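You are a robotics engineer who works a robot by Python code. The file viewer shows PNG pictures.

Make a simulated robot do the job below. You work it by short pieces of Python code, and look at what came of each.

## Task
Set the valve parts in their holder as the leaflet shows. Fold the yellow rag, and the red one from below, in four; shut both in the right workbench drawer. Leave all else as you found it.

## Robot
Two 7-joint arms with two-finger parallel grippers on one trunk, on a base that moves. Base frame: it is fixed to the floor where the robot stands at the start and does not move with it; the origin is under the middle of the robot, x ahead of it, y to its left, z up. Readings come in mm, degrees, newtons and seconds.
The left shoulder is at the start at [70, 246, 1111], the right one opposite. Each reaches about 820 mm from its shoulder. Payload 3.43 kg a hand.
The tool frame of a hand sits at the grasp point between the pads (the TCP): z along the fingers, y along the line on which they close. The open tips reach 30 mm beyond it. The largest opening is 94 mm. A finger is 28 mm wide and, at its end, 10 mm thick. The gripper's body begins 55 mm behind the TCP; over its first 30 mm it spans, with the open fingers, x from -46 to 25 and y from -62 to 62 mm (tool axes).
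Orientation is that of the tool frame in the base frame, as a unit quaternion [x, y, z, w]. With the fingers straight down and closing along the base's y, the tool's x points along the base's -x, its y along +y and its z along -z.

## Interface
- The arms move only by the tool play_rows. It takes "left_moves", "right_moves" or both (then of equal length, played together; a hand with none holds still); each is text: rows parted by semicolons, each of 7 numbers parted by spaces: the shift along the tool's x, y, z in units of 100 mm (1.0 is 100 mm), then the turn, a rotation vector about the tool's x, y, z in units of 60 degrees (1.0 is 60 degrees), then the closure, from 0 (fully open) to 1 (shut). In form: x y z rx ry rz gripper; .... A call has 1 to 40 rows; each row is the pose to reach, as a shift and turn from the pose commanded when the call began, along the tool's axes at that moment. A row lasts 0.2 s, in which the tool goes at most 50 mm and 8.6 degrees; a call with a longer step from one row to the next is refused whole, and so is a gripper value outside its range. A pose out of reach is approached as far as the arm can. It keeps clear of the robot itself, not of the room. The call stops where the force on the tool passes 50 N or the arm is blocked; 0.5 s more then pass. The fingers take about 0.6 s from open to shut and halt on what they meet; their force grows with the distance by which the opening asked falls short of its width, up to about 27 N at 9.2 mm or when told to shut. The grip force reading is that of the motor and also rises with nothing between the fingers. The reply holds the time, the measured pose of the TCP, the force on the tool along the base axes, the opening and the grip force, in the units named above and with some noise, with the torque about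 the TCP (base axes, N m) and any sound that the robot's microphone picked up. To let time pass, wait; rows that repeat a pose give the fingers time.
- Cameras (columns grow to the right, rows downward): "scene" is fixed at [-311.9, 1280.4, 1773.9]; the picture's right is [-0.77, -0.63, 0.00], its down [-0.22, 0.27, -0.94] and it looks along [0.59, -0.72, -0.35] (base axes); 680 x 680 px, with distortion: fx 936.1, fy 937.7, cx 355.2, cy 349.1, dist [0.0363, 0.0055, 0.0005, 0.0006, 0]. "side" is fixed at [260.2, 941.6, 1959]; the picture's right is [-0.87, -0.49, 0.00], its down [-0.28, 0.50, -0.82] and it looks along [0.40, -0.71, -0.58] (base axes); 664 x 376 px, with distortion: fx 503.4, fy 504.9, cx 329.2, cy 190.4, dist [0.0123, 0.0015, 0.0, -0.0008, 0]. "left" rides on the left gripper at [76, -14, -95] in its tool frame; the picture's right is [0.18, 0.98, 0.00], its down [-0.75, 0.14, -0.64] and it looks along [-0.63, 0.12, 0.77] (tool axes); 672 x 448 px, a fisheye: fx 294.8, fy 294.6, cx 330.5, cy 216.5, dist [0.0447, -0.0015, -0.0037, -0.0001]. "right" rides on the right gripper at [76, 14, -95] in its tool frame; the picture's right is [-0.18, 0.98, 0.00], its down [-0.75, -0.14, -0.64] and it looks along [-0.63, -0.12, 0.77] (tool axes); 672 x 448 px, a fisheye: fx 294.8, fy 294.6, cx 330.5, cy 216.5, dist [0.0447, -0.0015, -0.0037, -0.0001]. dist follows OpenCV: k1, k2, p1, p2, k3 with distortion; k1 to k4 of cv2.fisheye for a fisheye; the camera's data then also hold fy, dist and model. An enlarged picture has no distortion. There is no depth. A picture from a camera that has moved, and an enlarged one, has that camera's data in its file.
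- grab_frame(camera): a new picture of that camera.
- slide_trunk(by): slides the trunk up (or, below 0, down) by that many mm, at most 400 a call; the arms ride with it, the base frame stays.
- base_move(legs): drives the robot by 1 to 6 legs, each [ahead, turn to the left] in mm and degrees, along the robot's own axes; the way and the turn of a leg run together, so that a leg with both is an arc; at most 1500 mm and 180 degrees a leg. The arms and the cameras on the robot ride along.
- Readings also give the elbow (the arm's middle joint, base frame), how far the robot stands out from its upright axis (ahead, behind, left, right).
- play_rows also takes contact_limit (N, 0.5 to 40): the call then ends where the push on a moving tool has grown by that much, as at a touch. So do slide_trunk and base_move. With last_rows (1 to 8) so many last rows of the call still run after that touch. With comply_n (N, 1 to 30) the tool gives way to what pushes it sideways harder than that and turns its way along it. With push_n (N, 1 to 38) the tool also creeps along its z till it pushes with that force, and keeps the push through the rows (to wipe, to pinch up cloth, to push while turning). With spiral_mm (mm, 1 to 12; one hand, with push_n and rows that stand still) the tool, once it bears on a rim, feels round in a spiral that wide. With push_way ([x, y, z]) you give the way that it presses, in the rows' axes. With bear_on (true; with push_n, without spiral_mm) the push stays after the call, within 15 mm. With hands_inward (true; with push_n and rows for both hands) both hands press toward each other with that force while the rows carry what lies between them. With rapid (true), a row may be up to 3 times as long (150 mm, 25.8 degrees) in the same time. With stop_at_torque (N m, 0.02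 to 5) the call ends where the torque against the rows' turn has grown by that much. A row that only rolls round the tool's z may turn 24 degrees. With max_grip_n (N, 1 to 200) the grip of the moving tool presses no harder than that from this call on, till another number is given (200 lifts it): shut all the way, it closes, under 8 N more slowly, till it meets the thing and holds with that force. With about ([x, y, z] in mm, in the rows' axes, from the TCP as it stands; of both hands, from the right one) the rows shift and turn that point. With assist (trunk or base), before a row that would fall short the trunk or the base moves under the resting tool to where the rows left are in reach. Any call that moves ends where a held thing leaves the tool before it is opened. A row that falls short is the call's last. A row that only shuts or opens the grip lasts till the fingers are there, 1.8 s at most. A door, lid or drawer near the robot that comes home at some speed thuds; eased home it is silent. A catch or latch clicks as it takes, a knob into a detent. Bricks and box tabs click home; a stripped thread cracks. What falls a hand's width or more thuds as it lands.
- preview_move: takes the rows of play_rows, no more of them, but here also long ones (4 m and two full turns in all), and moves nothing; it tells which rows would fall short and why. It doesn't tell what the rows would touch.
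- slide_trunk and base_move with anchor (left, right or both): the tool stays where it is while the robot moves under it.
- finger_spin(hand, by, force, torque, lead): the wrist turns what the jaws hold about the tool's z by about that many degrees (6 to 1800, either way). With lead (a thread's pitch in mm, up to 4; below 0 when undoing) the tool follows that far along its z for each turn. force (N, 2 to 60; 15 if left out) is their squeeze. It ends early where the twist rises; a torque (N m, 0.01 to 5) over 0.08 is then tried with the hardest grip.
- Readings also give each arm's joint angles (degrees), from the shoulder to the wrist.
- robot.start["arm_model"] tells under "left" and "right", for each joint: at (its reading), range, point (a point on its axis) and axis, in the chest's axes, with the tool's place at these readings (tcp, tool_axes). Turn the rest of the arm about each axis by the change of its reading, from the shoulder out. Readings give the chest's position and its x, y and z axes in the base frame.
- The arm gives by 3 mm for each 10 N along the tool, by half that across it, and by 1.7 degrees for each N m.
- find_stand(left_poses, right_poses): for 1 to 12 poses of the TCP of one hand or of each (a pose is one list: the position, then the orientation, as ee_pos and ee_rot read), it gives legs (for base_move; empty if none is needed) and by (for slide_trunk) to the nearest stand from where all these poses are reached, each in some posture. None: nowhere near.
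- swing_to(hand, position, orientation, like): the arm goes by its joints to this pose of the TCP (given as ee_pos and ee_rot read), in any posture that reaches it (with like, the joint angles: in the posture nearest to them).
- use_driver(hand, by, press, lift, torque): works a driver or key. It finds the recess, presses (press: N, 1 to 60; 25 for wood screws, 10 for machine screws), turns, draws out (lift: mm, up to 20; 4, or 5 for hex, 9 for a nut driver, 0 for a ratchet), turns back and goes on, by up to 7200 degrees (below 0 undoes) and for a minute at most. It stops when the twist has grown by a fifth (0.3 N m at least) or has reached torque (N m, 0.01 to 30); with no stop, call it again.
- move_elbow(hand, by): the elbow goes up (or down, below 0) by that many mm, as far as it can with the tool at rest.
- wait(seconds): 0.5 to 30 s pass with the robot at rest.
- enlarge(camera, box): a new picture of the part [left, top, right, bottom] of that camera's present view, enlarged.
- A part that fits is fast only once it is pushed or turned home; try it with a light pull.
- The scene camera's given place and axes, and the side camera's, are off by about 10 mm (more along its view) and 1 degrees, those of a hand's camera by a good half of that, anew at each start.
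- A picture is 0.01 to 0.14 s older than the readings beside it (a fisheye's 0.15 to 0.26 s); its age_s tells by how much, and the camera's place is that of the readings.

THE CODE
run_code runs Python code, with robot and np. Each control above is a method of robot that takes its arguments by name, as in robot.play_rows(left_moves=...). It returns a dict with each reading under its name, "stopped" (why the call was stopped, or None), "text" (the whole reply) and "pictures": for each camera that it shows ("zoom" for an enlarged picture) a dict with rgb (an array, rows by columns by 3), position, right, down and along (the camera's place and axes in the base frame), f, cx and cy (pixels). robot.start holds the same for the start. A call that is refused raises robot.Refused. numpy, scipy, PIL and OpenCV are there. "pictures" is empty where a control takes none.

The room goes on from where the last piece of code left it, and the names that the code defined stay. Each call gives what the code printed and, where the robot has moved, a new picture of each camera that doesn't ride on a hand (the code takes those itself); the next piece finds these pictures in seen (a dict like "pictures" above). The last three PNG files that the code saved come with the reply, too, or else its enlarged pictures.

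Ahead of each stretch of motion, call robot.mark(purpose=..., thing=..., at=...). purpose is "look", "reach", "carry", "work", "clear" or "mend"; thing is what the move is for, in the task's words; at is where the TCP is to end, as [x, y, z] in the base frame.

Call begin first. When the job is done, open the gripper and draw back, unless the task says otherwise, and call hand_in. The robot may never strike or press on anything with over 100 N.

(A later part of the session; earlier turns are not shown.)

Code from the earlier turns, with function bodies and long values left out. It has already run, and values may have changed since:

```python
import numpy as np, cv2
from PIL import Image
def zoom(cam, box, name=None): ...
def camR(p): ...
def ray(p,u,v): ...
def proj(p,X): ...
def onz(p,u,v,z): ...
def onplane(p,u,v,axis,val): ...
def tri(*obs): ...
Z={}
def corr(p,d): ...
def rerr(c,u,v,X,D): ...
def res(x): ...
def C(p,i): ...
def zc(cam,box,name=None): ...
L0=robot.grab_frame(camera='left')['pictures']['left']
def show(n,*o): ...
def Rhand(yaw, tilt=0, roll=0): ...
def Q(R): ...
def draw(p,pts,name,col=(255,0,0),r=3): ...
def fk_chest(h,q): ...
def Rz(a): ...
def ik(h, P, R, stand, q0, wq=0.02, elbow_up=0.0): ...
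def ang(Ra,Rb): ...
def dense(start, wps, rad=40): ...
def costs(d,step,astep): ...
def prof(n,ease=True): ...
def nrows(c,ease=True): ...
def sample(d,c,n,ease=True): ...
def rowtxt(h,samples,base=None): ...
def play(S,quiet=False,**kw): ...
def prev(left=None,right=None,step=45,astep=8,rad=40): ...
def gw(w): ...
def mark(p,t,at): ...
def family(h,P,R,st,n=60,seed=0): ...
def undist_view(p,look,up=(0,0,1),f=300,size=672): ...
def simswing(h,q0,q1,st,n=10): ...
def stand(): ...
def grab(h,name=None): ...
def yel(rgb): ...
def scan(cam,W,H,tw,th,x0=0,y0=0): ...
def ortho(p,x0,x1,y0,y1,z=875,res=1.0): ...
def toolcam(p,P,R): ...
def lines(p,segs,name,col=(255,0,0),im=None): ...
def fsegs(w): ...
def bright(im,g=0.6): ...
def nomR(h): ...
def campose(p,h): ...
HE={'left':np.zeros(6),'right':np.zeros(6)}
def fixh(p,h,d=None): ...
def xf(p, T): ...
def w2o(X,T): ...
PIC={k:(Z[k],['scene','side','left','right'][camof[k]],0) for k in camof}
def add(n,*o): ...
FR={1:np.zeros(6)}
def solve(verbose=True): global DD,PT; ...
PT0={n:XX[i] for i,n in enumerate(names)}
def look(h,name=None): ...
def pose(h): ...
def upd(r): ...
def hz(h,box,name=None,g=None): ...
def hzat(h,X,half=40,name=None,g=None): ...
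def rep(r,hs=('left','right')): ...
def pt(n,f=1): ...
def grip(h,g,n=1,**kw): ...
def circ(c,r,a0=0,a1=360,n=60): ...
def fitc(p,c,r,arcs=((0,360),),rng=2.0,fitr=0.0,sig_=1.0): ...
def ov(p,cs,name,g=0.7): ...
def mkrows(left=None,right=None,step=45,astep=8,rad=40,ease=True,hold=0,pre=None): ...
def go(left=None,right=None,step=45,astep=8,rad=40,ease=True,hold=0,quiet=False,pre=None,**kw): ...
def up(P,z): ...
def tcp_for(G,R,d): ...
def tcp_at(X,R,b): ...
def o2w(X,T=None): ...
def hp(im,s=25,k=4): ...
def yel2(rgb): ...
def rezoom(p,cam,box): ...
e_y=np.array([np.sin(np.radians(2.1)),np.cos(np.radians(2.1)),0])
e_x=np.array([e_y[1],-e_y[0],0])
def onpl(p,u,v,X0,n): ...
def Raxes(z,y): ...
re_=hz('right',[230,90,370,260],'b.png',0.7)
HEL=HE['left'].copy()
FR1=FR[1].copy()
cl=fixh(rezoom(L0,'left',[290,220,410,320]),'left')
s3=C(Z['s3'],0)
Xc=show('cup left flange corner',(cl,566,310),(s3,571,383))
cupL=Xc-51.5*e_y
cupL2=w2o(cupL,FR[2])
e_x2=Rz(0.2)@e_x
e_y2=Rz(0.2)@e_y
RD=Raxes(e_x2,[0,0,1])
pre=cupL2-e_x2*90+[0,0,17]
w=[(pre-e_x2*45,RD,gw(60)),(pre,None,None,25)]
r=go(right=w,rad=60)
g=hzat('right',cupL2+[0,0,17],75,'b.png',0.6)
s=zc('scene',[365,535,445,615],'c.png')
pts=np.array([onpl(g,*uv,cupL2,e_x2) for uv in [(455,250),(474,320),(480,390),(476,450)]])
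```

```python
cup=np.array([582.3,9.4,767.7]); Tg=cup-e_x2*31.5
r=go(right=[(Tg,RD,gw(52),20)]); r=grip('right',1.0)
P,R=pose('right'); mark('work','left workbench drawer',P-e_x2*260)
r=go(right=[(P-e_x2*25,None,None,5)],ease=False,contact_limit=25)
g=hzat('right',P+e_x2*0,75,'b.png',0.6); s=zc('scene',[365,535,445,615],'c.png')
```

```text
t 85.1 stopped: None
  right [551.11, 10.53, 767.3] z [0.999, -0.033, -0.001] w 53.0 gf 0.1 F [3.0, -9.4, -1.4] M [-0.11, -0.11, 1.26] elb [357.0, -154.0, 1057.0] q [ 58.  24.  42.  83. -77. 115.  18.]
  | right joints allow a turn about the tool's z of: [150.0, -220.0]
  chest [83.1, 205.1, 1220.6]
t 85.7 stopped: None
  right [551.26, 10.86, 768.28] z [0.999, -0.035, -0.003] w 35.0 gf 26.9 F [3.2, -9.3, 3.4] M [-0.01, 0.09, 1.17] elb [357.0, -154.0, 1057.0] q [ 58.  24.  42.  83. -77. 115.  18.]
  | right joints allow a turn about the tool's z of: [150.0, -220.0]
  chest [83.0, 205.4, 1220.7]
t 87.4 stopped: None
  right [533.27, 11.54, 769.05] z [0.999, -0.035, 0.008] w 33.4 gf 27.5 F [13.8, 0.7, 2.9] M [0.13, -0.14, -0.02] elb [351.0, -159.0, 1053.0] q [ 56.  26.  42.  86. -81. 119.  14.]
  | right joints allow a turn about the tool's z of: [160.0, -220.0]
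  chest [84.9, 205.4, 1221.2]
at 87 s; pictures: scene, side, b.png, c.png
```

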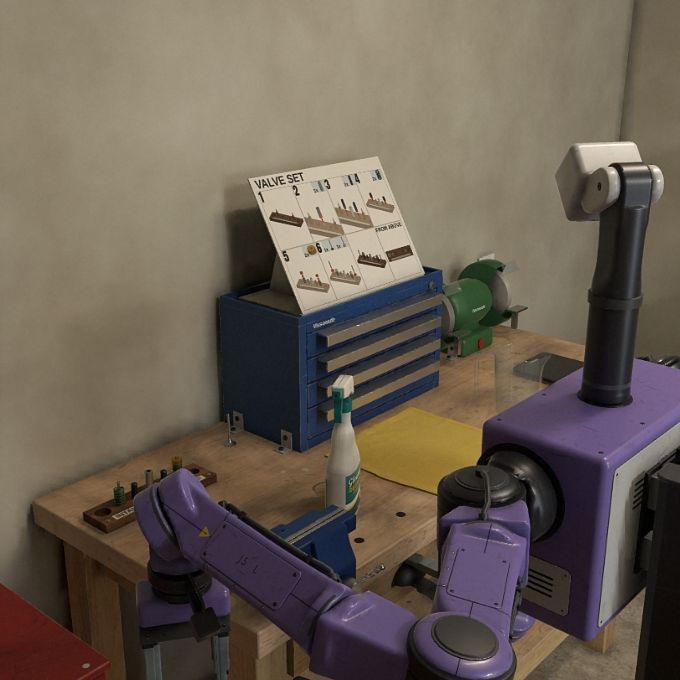

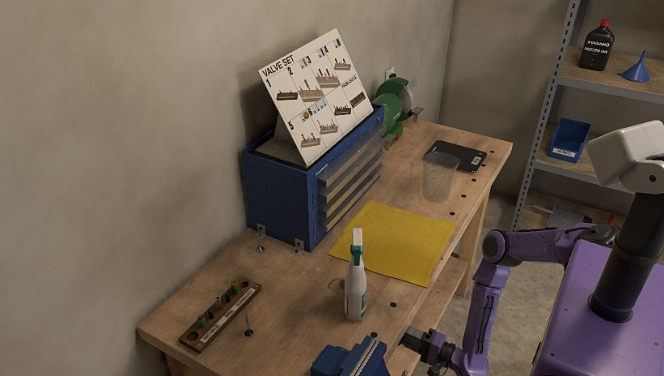

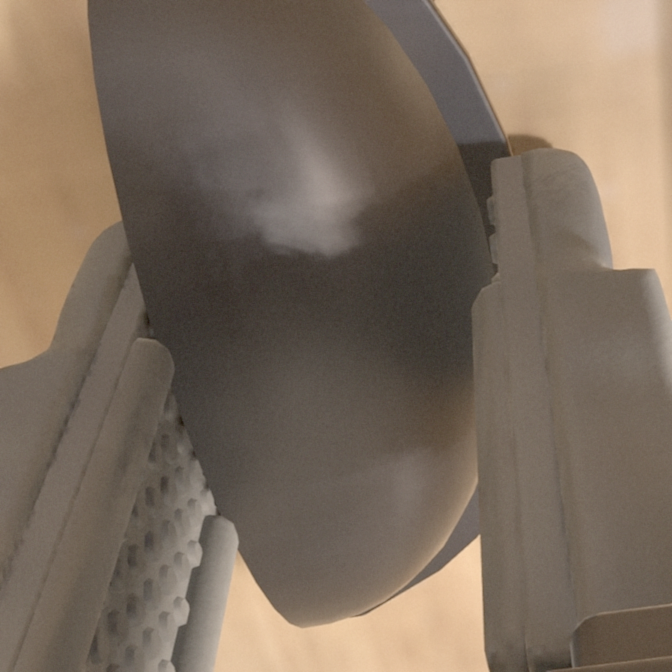

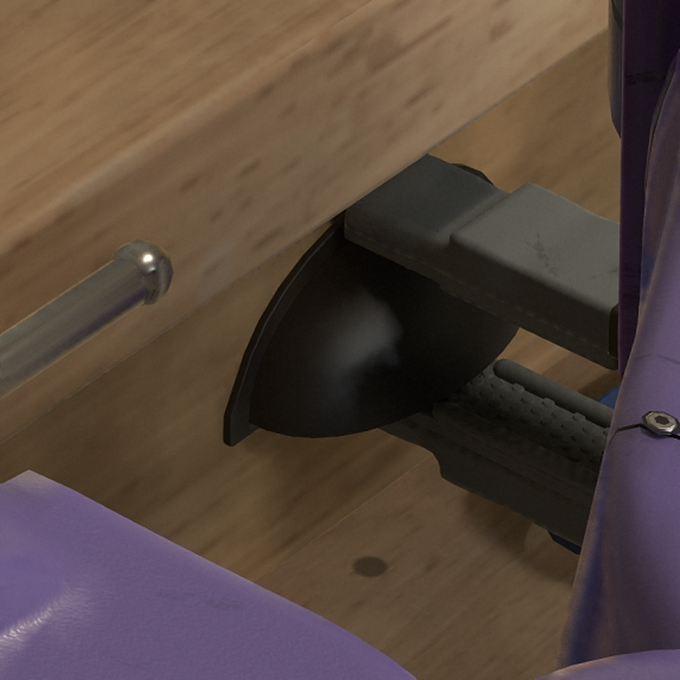

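```python
P,R=pose('right'); PL,RL=pose('left')
Tgt=Tg-e_x2*300+[0,0,1]
wl=[([385,190,1030],Rhand(-45),gw(40))]
r=prev(right=[(Tgt,RD)],left=wl)
assert 'every row' in r['text']
r=go(right=[(Tgt,RD,None,14)],left=wl)
look('left','a.png'); hz('left',[130,0,530,300],'b.png',0.8)
```

```text
14 rows: left hand would fall short: row 4, 5, 6, 7, 8, 9, 10, 11, 12, 13, 14 (row 4: joint 4 at its end (1 is at the shoulder); short by 5.0 mm and 0.0 degrees; another posture of the arm reaches the last pose; with assist the robot looks for a place from which the rows are in reach)
Traceback (most recent call last):
  File "code75", line 6, in <module>
    assert 'every row' in r['text']
           ^^^^^^^^^^^^^^^^^^^^^^^^
AssertionError
at 87 s; pictures: scene, side
```

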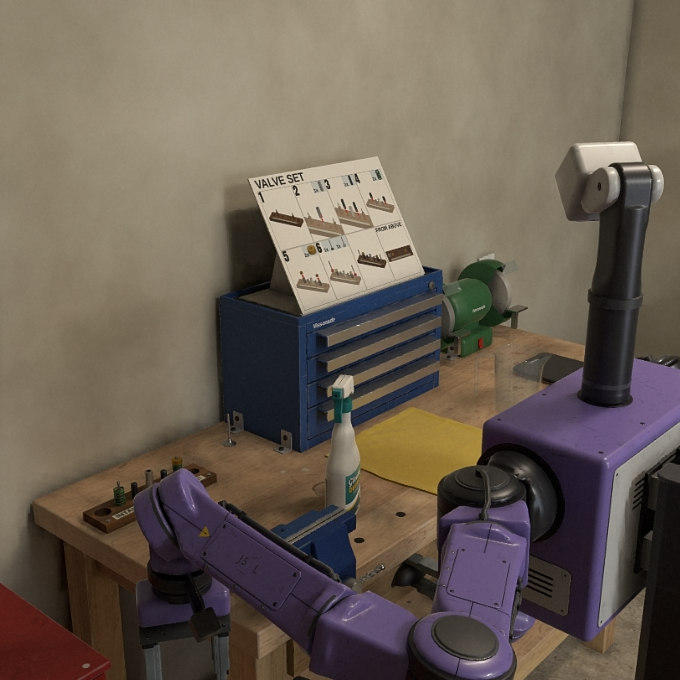

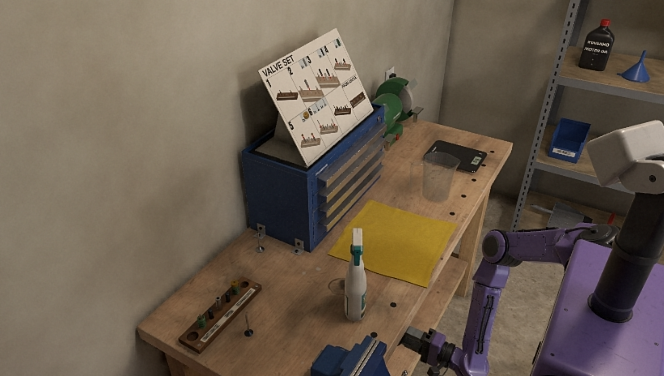

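```python
r=prev(right=[(Tgt,RD)]); assert 'every row' in r['text']
r=go(right=[(Tgt,RD,None,14)])
look('left','a.png'); zc('side',[400,240,580,376],'b.png'); zc('scene',[340,480,620,680],'c.png')
```

```text
8 rows: every row is in reach
t 92.3 stopped: None
  right [250.68, 20.21, 769.23] z [0.999, -0.037, 0.002] w 33.4 gf 27.3 F [12.8, 2.1, -3.2] M [0.17, -0.19, -0.14] elb [162.0, -210.0, 983.0] q [   9.   40.   65.   95. -140.  142.  -18.]
  | right joints allow a turn about the tool's z of: [200.0, -200.0]
  chest [84.7, 205.1, 1221.2]
at 92 s; pictures: scene, side, a.png, b.png, c.png
```

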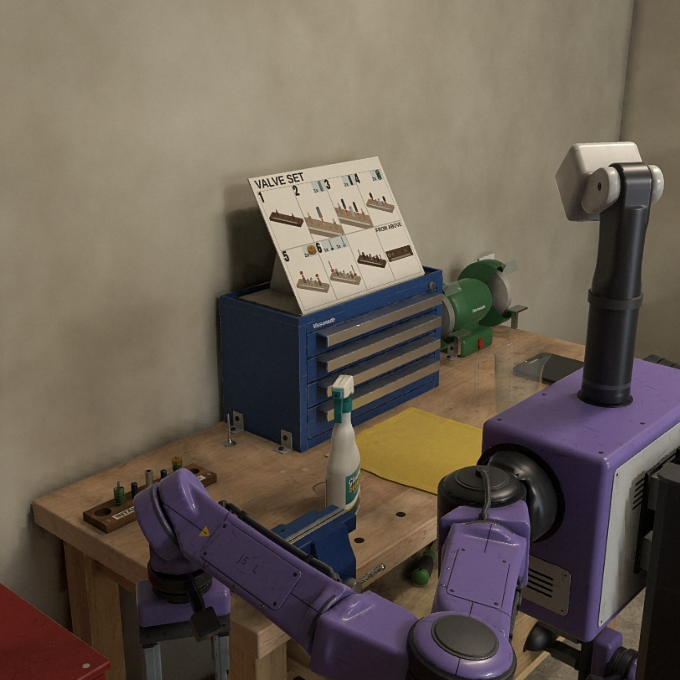

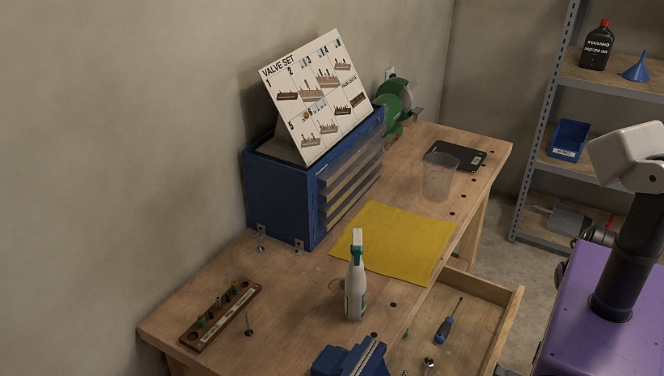

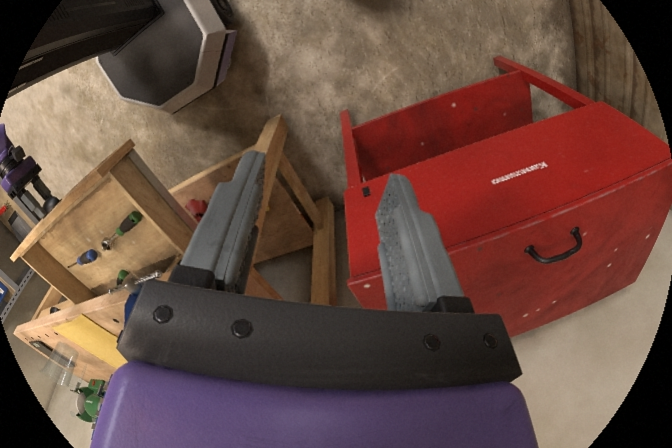

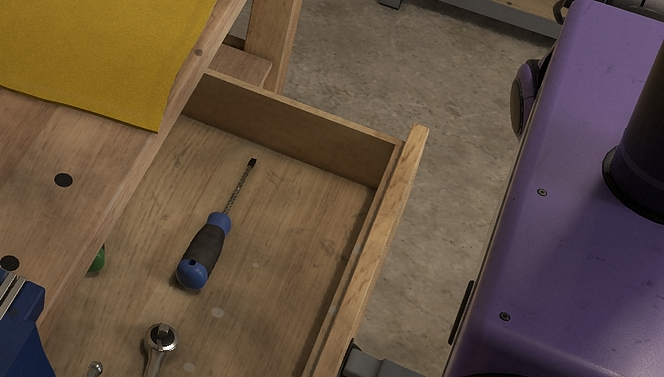

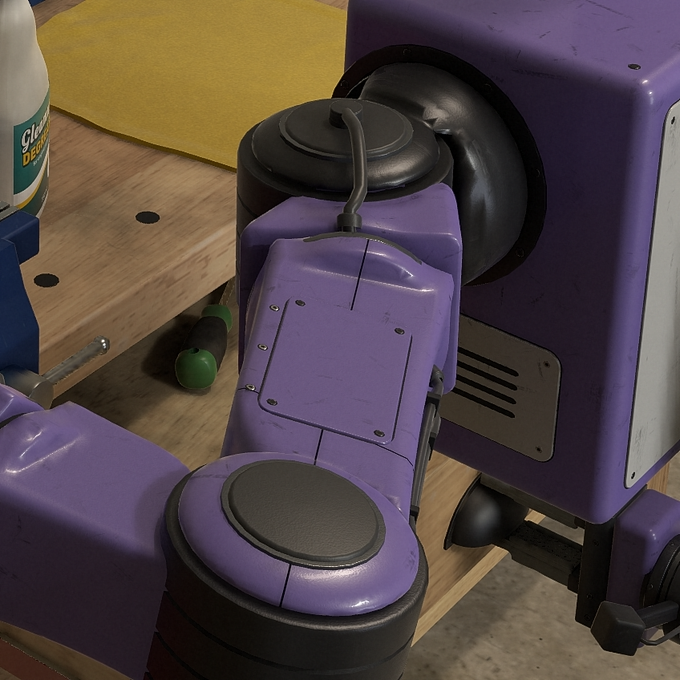

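```python
q=hz('left',[40,160,200,320],'a.png',0.7)
sc=zc('scene',[300,520,460,680],'c.png')
o1=ortho(q,250,750,-330,350,z=722); o2=ortho(xf(zc('side',[370,240,560,376]),-FR[2]),250,750,-330,350,z=722)
Image.fromarray(np.vstack([bright(o1,.7),bright(o2,.7)])).save('b.png')
```

```text
at 92 s; pictures: a.png, c.png, b.png
```

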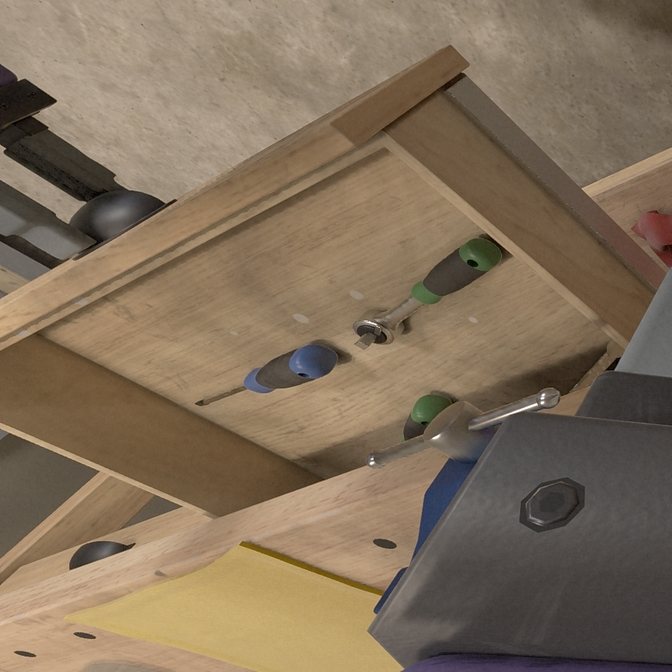

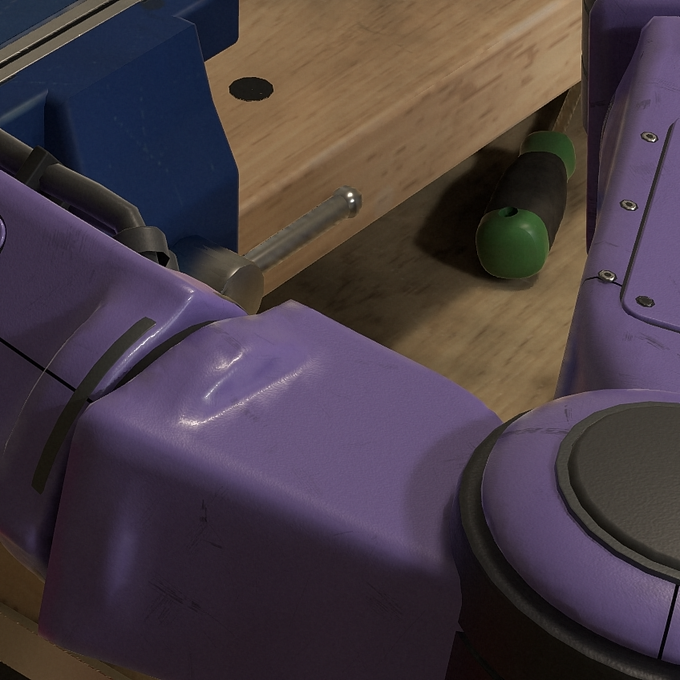

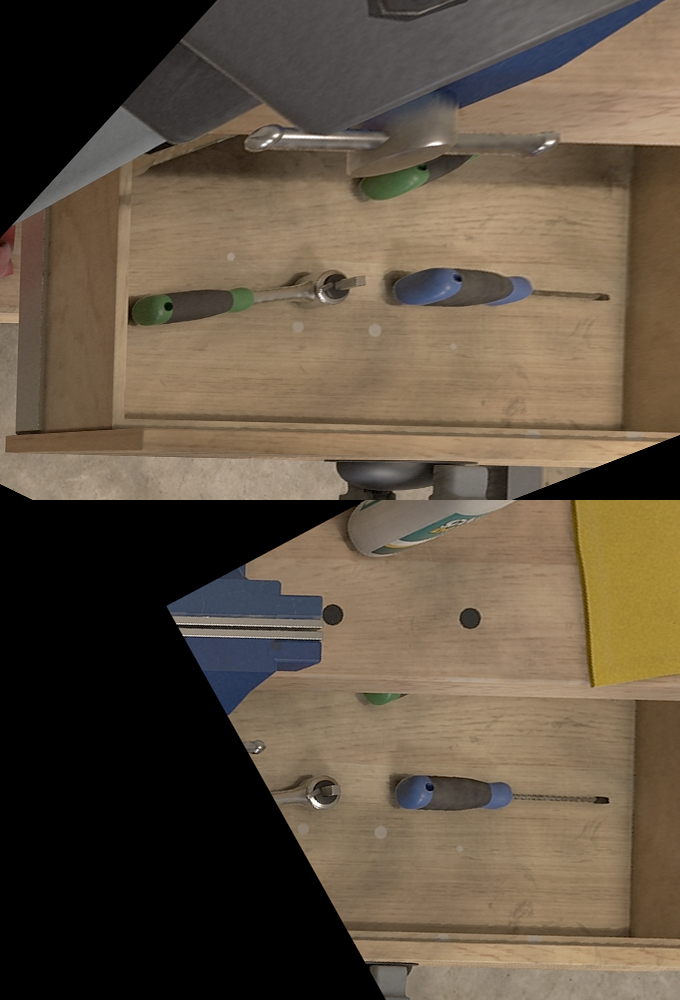

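```python
wl=[([430,560,945],Rhand(-20),gw(40)),([385,320,925],Rhand(-12))]
r=prev(left=wl,rad=100); assert 'every row' in r['text']
mark('look','left workbench drawer (second retainer)',wl[-1][0])
r=go(left=wl,rad=100)
q=look('left','a.png'); q=hz('left',[60,20,400,300],'b.png',0.7)
Image.fromarray(bright(ortho(q,250,750,-330,350,z=722),.7)).save('c.png')
```

```text
12 rows: every row is in reach
t 95.3 stopped: None
  left [385.59, 319.89, 925.62] z [-0.001, 0.002, -1.0] w 40.5 gf 0.0 F [2.0, 0.0, 1.0] M [0.02, 0.3, 0.02] elb [367.0, 651.0, 1176.0] q [ 79.  52.  78. 139. -81. -98. 110.]
  | left joints allow a turn about the tool's z of: [280.0, -60.0]
  chest [84.9, 205.3, 1221.4]
at 95 s; pictures: scene, side, a.png, b.png, c.png
```

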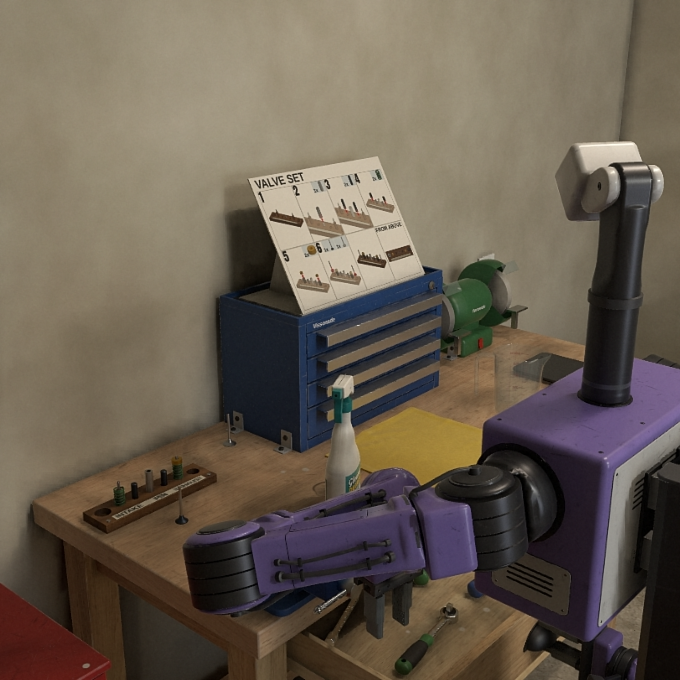

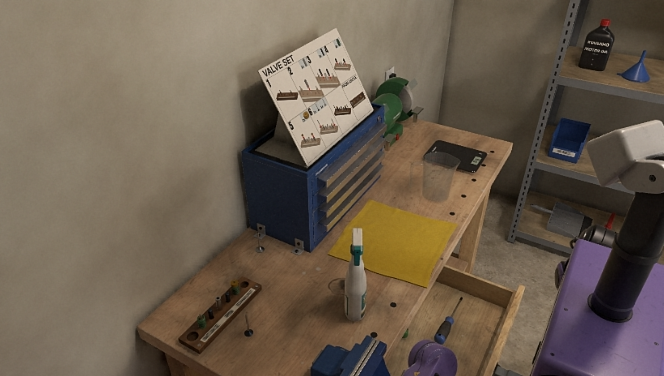

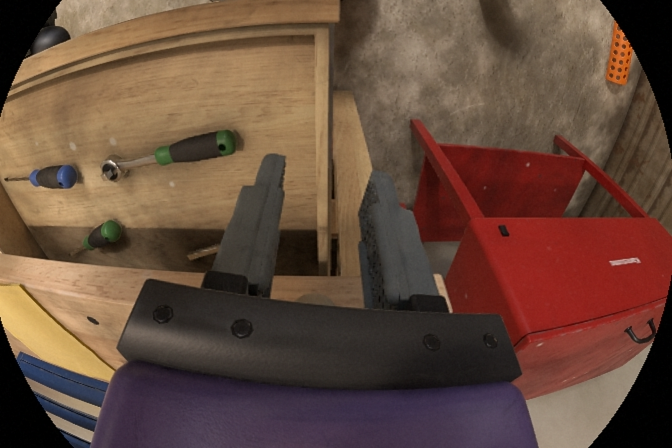

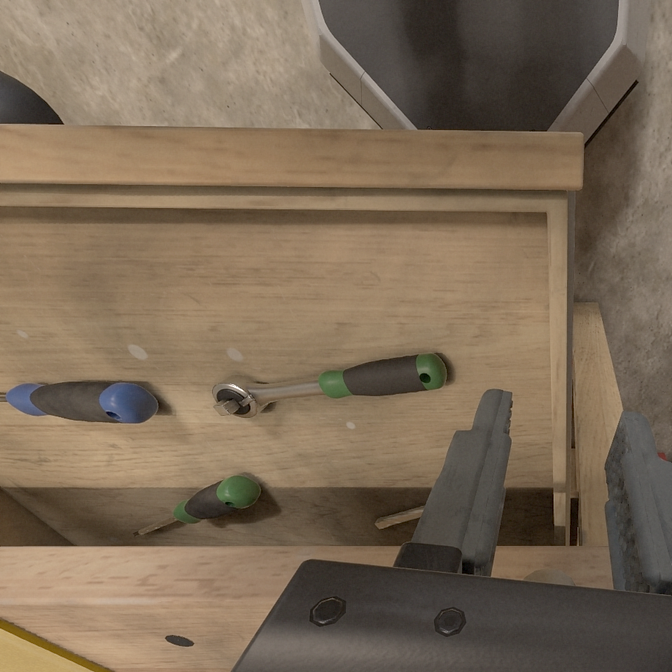

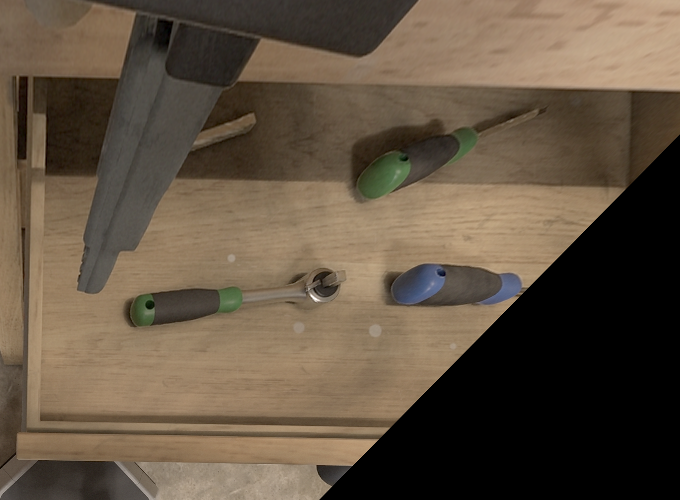

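```python
P,R=pose('right'); mark('work','left workbench drawer (shut)',Tg)
r=go(right=[(P+e_x2*282,RD,None,22)])
P,R=pose('right')
r=go(right=[(P+e_x2*32,RD,None,4)],ease=False,contact_limit=9)
s=zc('scene',[365,535,445,615],'c.png')
za=zc('scene',[300,290,400,430],'a.png'); zb=zc('side',[300,160,370,240],'b.png')
```

```text
t 98.8 stopped: None
  right [518.53, 11.86, 769.24] z [1.0, -0.027, -0.003] w 33.4 gf 26.9 F [-13.7, -1.5, 8.7] M [0.09, -0.11, 0.15] elb [311.0, -189.0, 1033.0] q [ 46.  33.  57.  87. -89. 110.  12.]
  | right joints allow a turn about the tool's z of: [160.0, -180.0]
  chest [80.1, 205.1, 1220.7]
t 101.0 stopped: None
  right [549.75, 10.97, 769.32] z [0.999, -0.036, 0.003] w 33.3 gf 26.9 F [-14.7, -0.3, 7.8] M [0.38, -0.03, -0.07] elb [322.0, -180.0, 1036.0] q [ 48.  31.  57.  83. -84. 106.  16.]
  | right joints allow a turn about the tool's z of: [150.0, -190.0]
  | heard: click
  chest [80.1, 205.2, 1220.8]
at 101 s; pictures: scene, side, c.png, a.png, b.png
```

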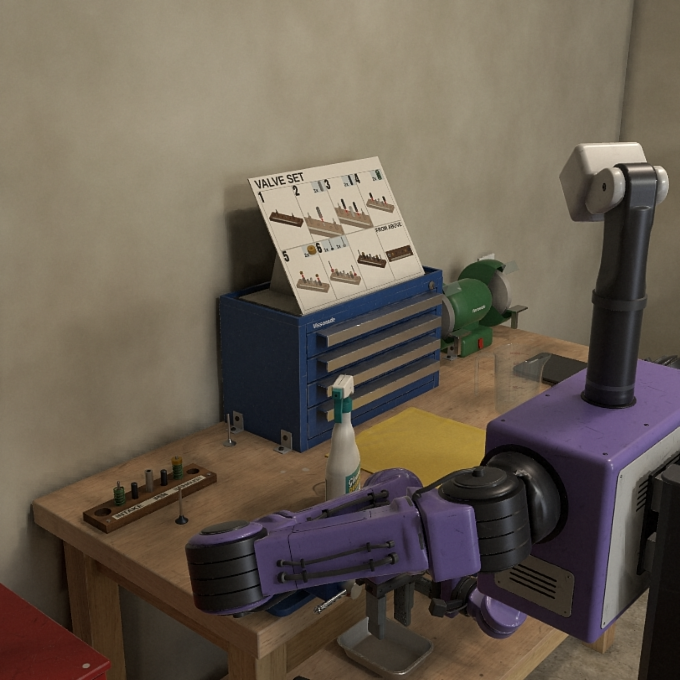

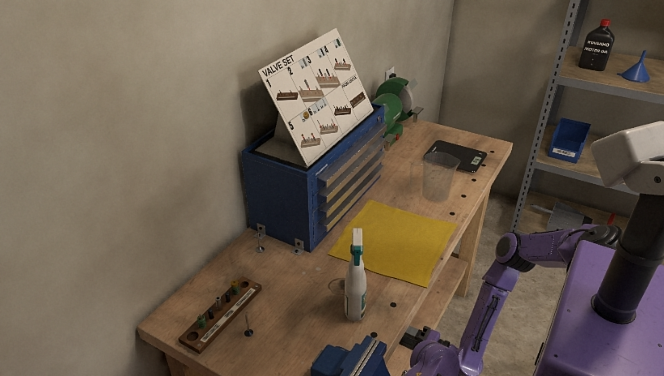

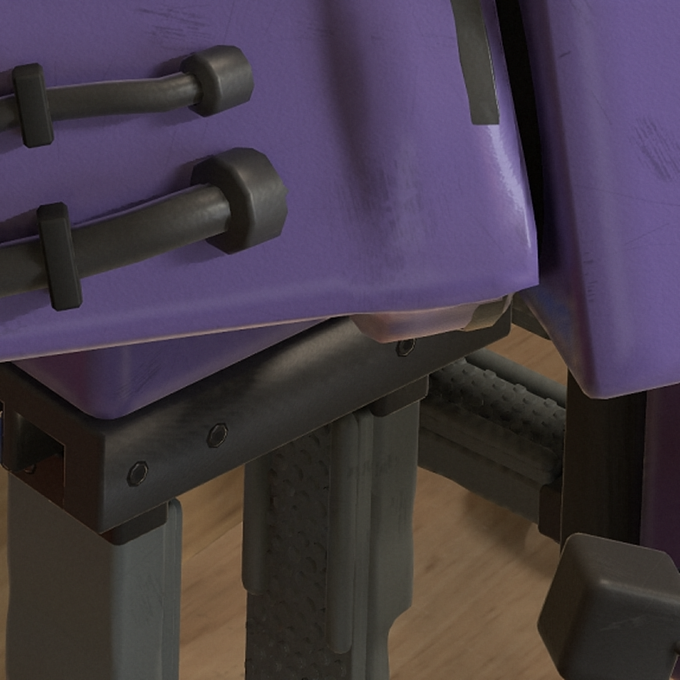

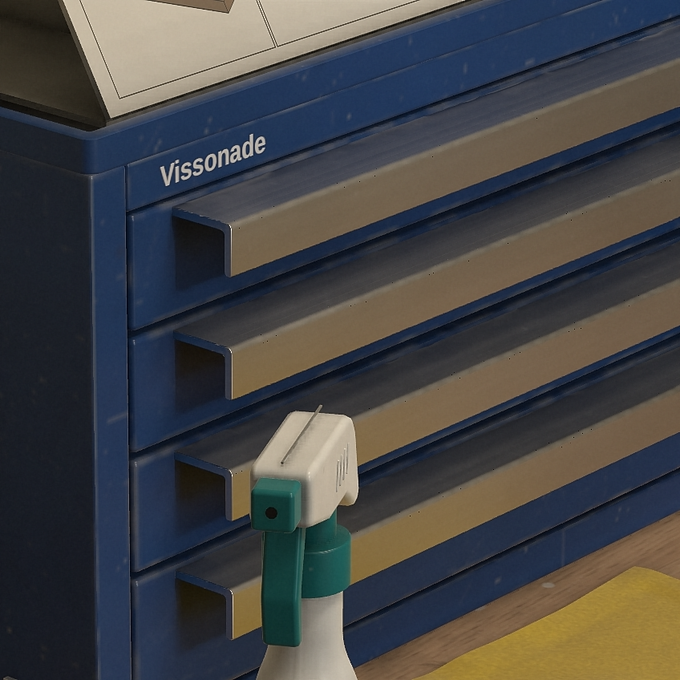

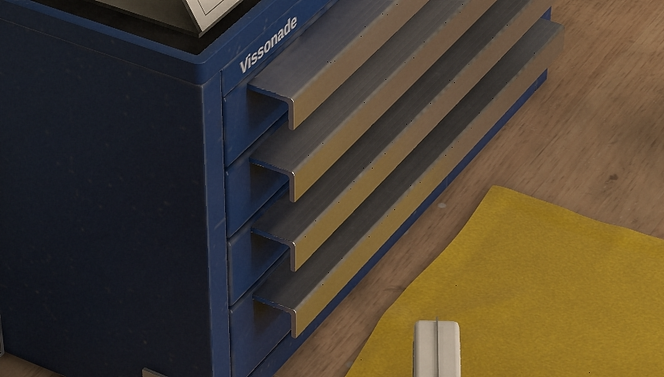

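```python
HB=[w2o(show('lip',(za,*a),(zb,*b)),FR[2]) for a,b in [((229,276),(293,129)),((231,399),(294,201)),((231,519),(295,270)),((232,639),(295,336))]]
HR=w2o(show('rear',(za,173,208),(zb,249,83)),FR[2]); print(HB,HR)
print('drawer top-left',w2o(show('d',(za,128,214),(zb,224,96)),FR[2]),w2o(show('d',(za,129,330),(zb,226,167)),FR[2]))
zr_=zc('scene',[400,270,460,400],'a.png'); zq=zc('side',[360,100,470,210],'b.png')
print('jug',onz(zq,0,0,878))
```

```text
lip [ 864.2  -99.7 1113.3] [0.4 0.4]
lip [ 864.5 -100.8 1057.1] [0.1 0.1]
lip [ 864.1 -100.1 1002. ] [0.2 0.2]
lip [ 866.  -102.6  944. ] [0.1 0.1]
rear [ 896.3 -101.3 1136.2] [0.6 0.6]
[array([ 863.5, -103. , 1112.6]), array([ 863.8, -103.9, 1056.4]), array([ 863.4, -103.2, 1001.3]), array([ 865.4, -105.6,  943.3])] [ 895.7 -104.4 1135.5]
d [ 900.4  -77.6 1139. ] [0.9 0.9]
d [ 898.7  -74.9 1087.9] [0.5 0.5]
drawer top-left [ 899.7  -80.7 1138.3] [ 897.9  -78.  1087.2]
jug [ 1441.4 -1031.8   878. ]
at 101 s; pictures: a.png, b.png
```

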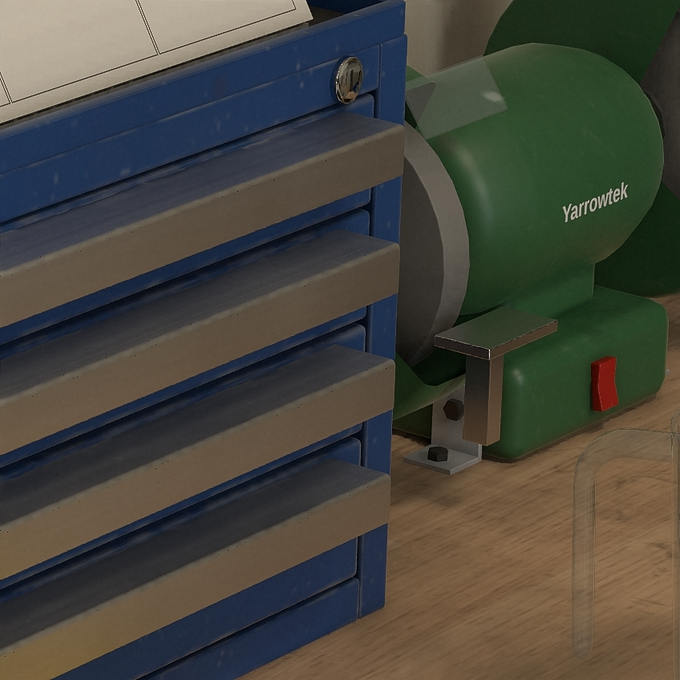

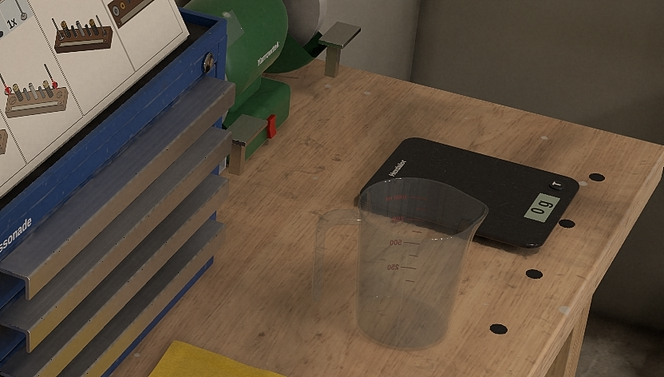

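```python
P,R=pose('right')
def hand_pt(i,y=-230): return np.array([863.5,-103.5,1124.0-56.3*i])+e_y2*(y+103.5)
Hc=hand_pt(0); pre=Hc-e_x2*60
w=[(P-e_x2*110,RD,None,35),([470,-150,1040],None,gw(42)),(pre-e_x2*80,None),(pre,None,None,30)]
r=prev(right=[x[:3] for x in w]+[(Hc-e_x2*14,None),(Hc-e_x2*190,None)],rad=70); assert 'every row' in r['text']
mark('reach','tool chest drawer (to look for the second retainer)',Hc-e_x2*14)
r=go(right=w,pre=(gw(52),1),rad=70)
g=look('right','a.png'); g=hzat('right',Hc,70,'b.png',0.7); s=zc('scene',[320,290,440,410],'c.png')
```

```text
23 rows: every row is in reach
t 107.2 stopped: None
  right [808.89, -224.32, 1122.67] z [0.999, -0.032, -0.009] w 42.4 gf 0.0 F [-0.3, -0.2, 0.0] M [0.03, 0.02, 0.01] elb [303.0, -287.0, 1211.0] q [ 90.  60.  75.  80. -41.  28.  31.]
  | right joints allow a turn about the tool's z of: [210.0, -310.0]
  chest [83.4, 204.9, 1220.3]
at 107 s; pictures: scene, side, a.png, b.png, c.png
```

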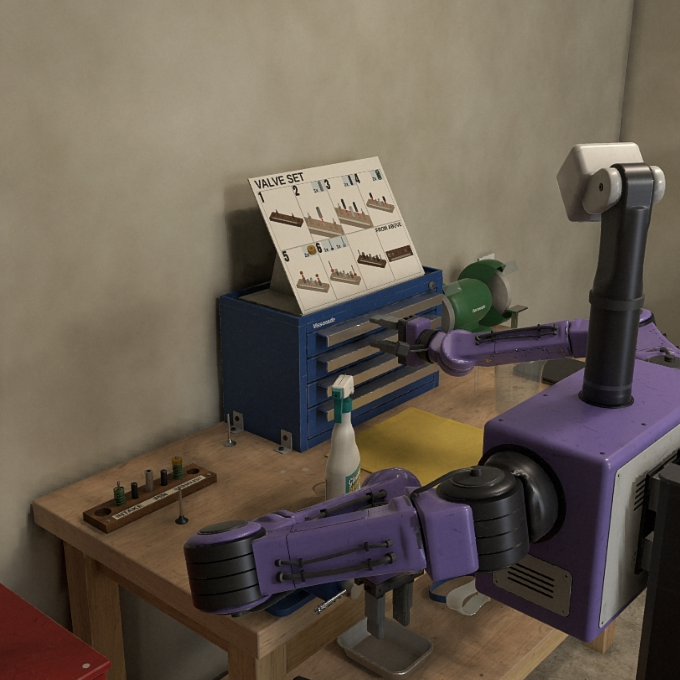

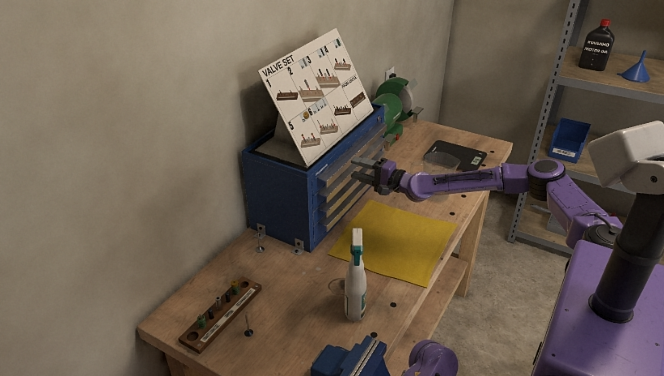

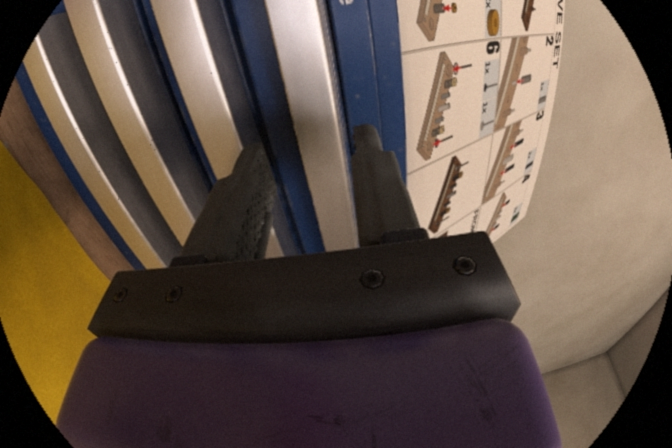

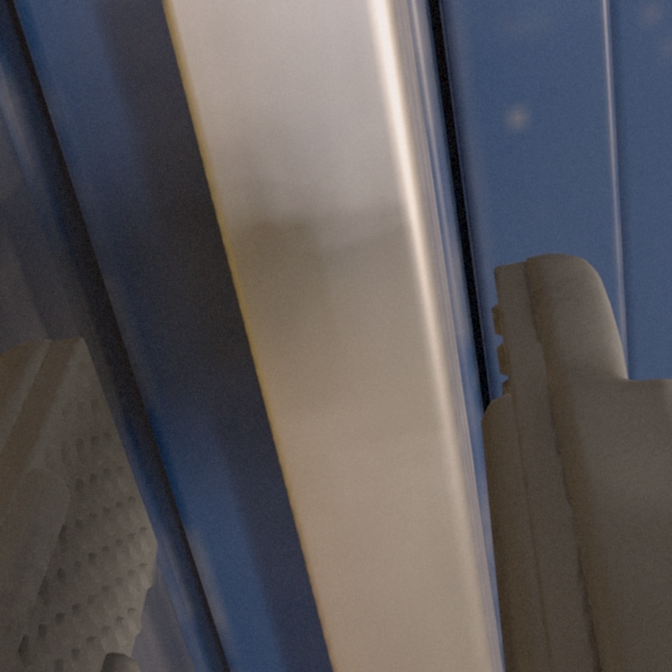

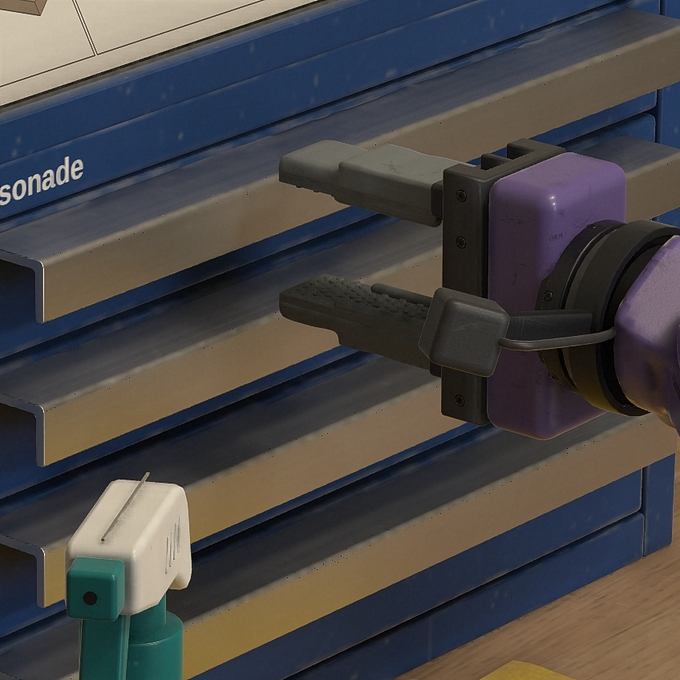

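```python
print([onpl(g,*uv,Hc,e_x2) for uv in [(165,0),(245,330),(330,660),(392,0),(448,330),(495,660)]])
Tg=Hc-e_x2*15
r=go(right=[(Tg,RD,None,15)],quiet=True); r=grip('right',1.0)
P,R=pose('right'); Phome=P.copy(); mark('work','tool chest top drawer',P-e_x2*170)
r=go(right=[(P-e_x2*22,None,None,5)],ease=False,contact_limit=22)
s=zc('scene',[320,290,440,410],'c.png')
```

```text
[array([ 860.7, -187. , 1113.5]), array([ 859.5, -224.1, 1113.1]), array([ 857.7, -277.3, 1113.2]), array([ 860.6, -190.8, 1136.8]), array([ 859.4, -227.9, 1137.6]), array([ 857.6, -281. , 1137.4])]
t 109.3 stopped: None
  right [845.0, -229.84, 1125.87] z [0.999, -0.034, 0.004] w 23.6 gf 26.9 F [0.8, -0.7, 2.8] M [0.26, -0.03, 0.06] elb [332.0, -264.0, 1203.0] q [ 87.  53.  78.  68. -46.  23.  40.]
  | right joints allow a turn about the tool's z of: [230.0, -360.0]
  chest [82.8, 205.0, 1220.3]
t 110.8 stopped: None
  right [823.45, -229.12, 1125.88] z [0.999, -0.037, 0.003] w 23.8 gf 26.9 F [2.4, 0.5, 3.7] M [0.21, 0.25, -0.28] elb [315.0, -279.0, 1209.0] q [ 89.  57.  76.  75. -43.  26.  35.]
  | right joints allow a turn about the tool's z of: [220.0, -320.0]
  chest [82.7, 205.1, 1220.3]
at 111 s; pictures: scene, side, c.png
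```

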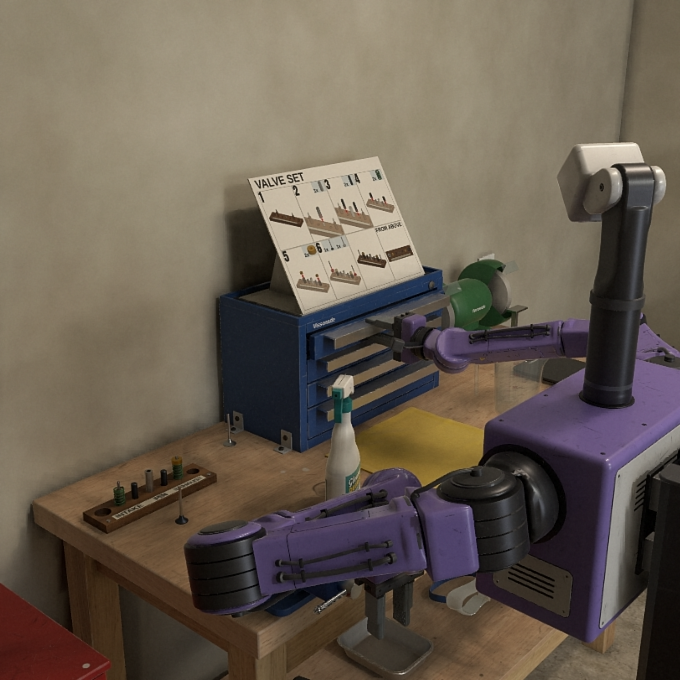

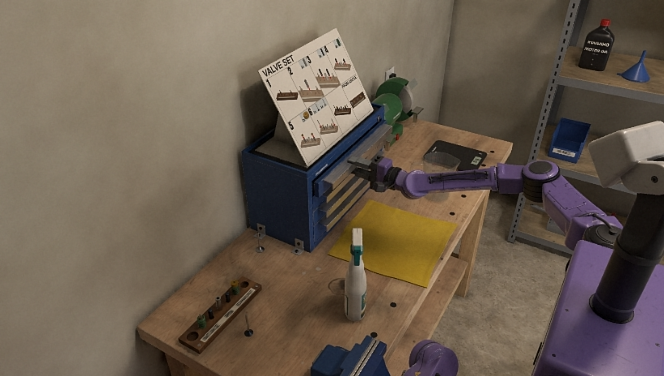

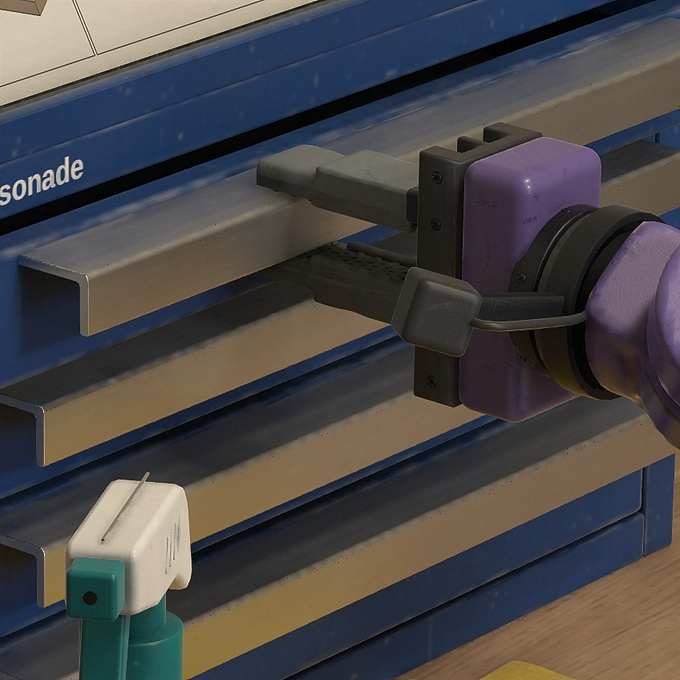

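```python
r=go(right=[(Phome-e_x2*160,None,None,22)])
zc('side',[305,115,435,225],'a.png'); zc('scene',[300,265,490,400],'b.png')
```

```text
t 112.8 stopped: None
  right [690.01, -224.93, 1125.69] z [0.999, -0.037, 0.001] w 23.8 gf 27.2 F [9.6, -1.5, 4.7] M [0.36, 0.12, -0.08] elb [195.0, -330.0, 1215.0] q [ 94.  83.  70. 110. -41.  36.  21.]
  | right joints allow a turn about the tool's z of: [150.0, -190.0]
  chest [85.8, 204.9, 1220.4]
at 113 s; pictures: scene, side, a.png, b.png
```

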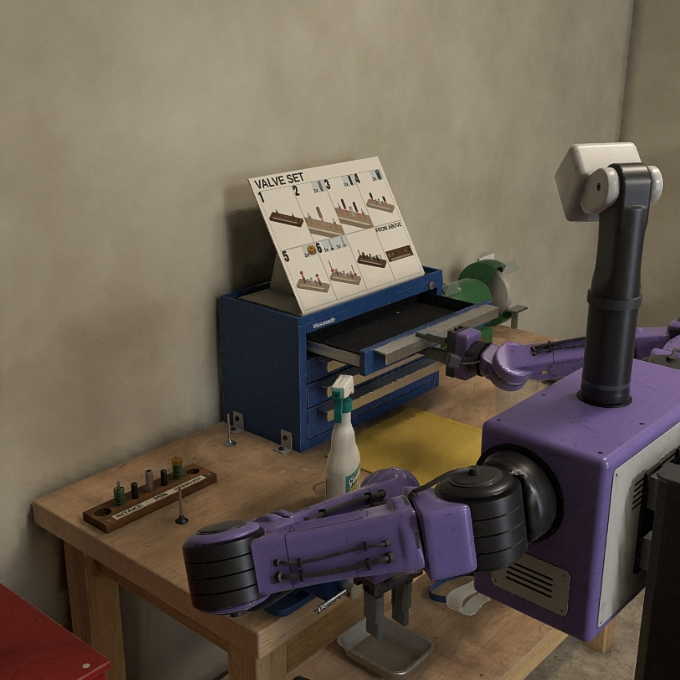

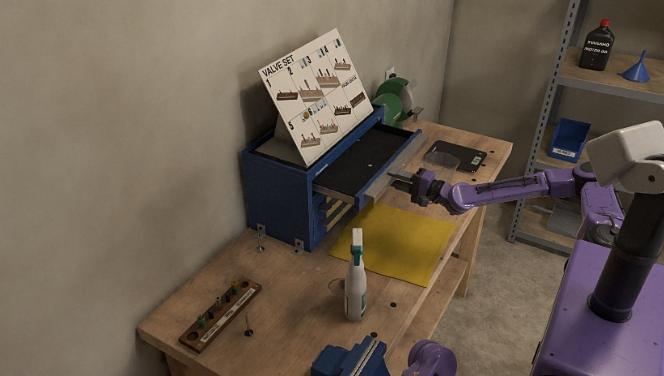

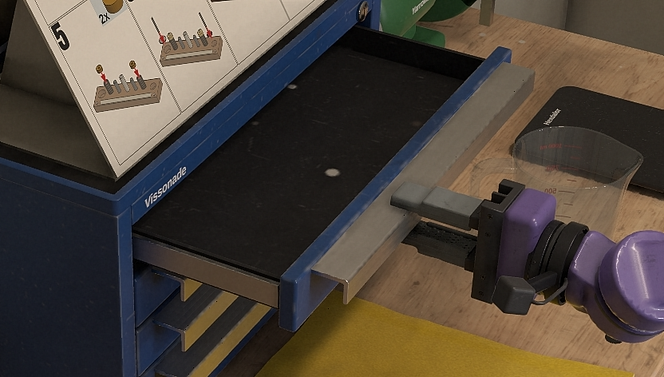

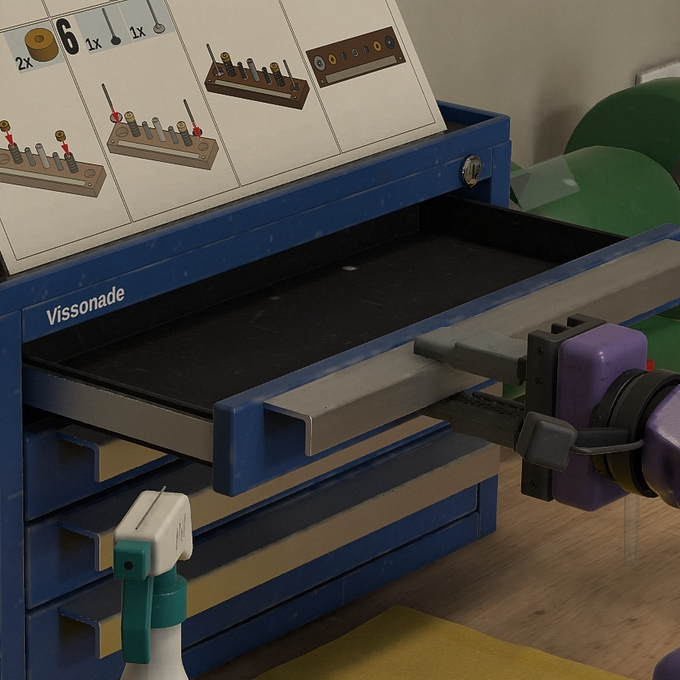

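```python
print(w2o(show('jug handle bottom',(zr_,583,657),(zq,317,303)),FR[2]), w2o(show('jug handle top',(zr_,588,440),(zq,322,216)),FR[2]), w2o(onz(zq,402,315,880),FR[2]))
def shut_chest(Phome):
    mark('work','tool chest drawer (shut)',Phome)
    go(right=[(Phome-e_x2*9,RD,None,25)],quiet=True); P,R=pose('right')
    r=go(right=[(up(Phome,P[2])+e_x2*2.5,None,None,4)],ease=False,contact_limit=7); print('home error',(pose('right')[0]-Phome)@e_x2)
def open_chest(i,dist=145):
    P,R=pose('right'); Tg=hand_pt(i)-e_x2*15+[0,0,1.2]
    mark('reach','tool chest drawer %d (to look for the second retainer)'%(i+1),Tg)
    r=go(right=[(P-e_x2*42,RD,None,20),(Tg-e_x2*42,None,None,25),(Tg,None,None,12)],pre=(gw(42),1),rad=12,quiet=True); assert not r['stopped']
    r=grip('right',1.0); assert 21<r['right_width']<26
    Ph=pose('right')[0].copy(); mark('work','tool chest drawer %d'%(i+1),Ph-e_x2*dist)
    r=go(right=[(Ph-e_x2*12,None,None,8),(Ph-e_x2*dist,None,None,24)],rad=0)
    return Ph
shut_chest(Phome); Phome=open_chest(1)
zc('side',[305,135,435,235],'a.png'); zc('scene',[300,285,490,420],'b.png')
```

```text
jug handle bottom [ 738.8 -491.3  911.3] [0.7 0.7]
jug handle top [ 746.6 -499.9 1011.5] [0.2 0.2]
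[ 739.6 -494.8  910.2] [ 747.5 -503.4 1010.4] [ 666.2 -559.7  878.9]
t 116.2 stopped: stopped in row 4 (right hand): the force on the tool changed by as much as was asked; the commanded pose now lies on the row's line, as far along as the tool got
  right [843.21, -229.7, 1125.77] z [0.999, -0.033, 0.003] w 23.9 gf 26.9 F [10.6, -3.5, 3.1] M [0.05, 0.04, 0.37] elb [329.0, -268.0, 1205.0] q [ 87.  54.  78.  69. -45.  24.  39.]
  | right joints allow a turn about the tool's z of: [230.0, -360.0]
  | stopped in row 4 (right hand): the force on the tool changed by as much as was asked; the commanded pose now lies on the row's line, as far along as the tool got
  chest [85.3, 204.7, 1220.5]
home error -1.7952821744329301
t 120.9 stopped: None
  right [839.17, -228.78, 1070.12] z [0.999, -0.034, -0.0] w 23.8 gf 26.8 F [0.1, -0.3, 4.6] M [0.44, 0.12, -0.01] elb [337.0, -258.0, 1183.0] q [ 81.  51.  77.  65. -58.  28.  50.]
  | right joints allow a turn about the tool's z of: [200.0, -360.0]
  chest [82.4, 205.2, 1220.5]
t 123.4 stopped: None
  right [696.1, -224.28, 1069.92] z [0.999, -0.035, -0.001] w 23.6 gf 27.2 F [4.5, -0.4, 4.6] M [0.61, -0.24, 0.09] elb [217.0, -325.0, 1201.0] q [ 84.  78.  72. 105. -54.  41.  31.]
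  | right joints allow a turn about the tool's z of: [140.0, -210.0]
  chest [83.4, 205.2, 1219.7]
at 123 s; pictures: scene, side, a.png, b.png
```

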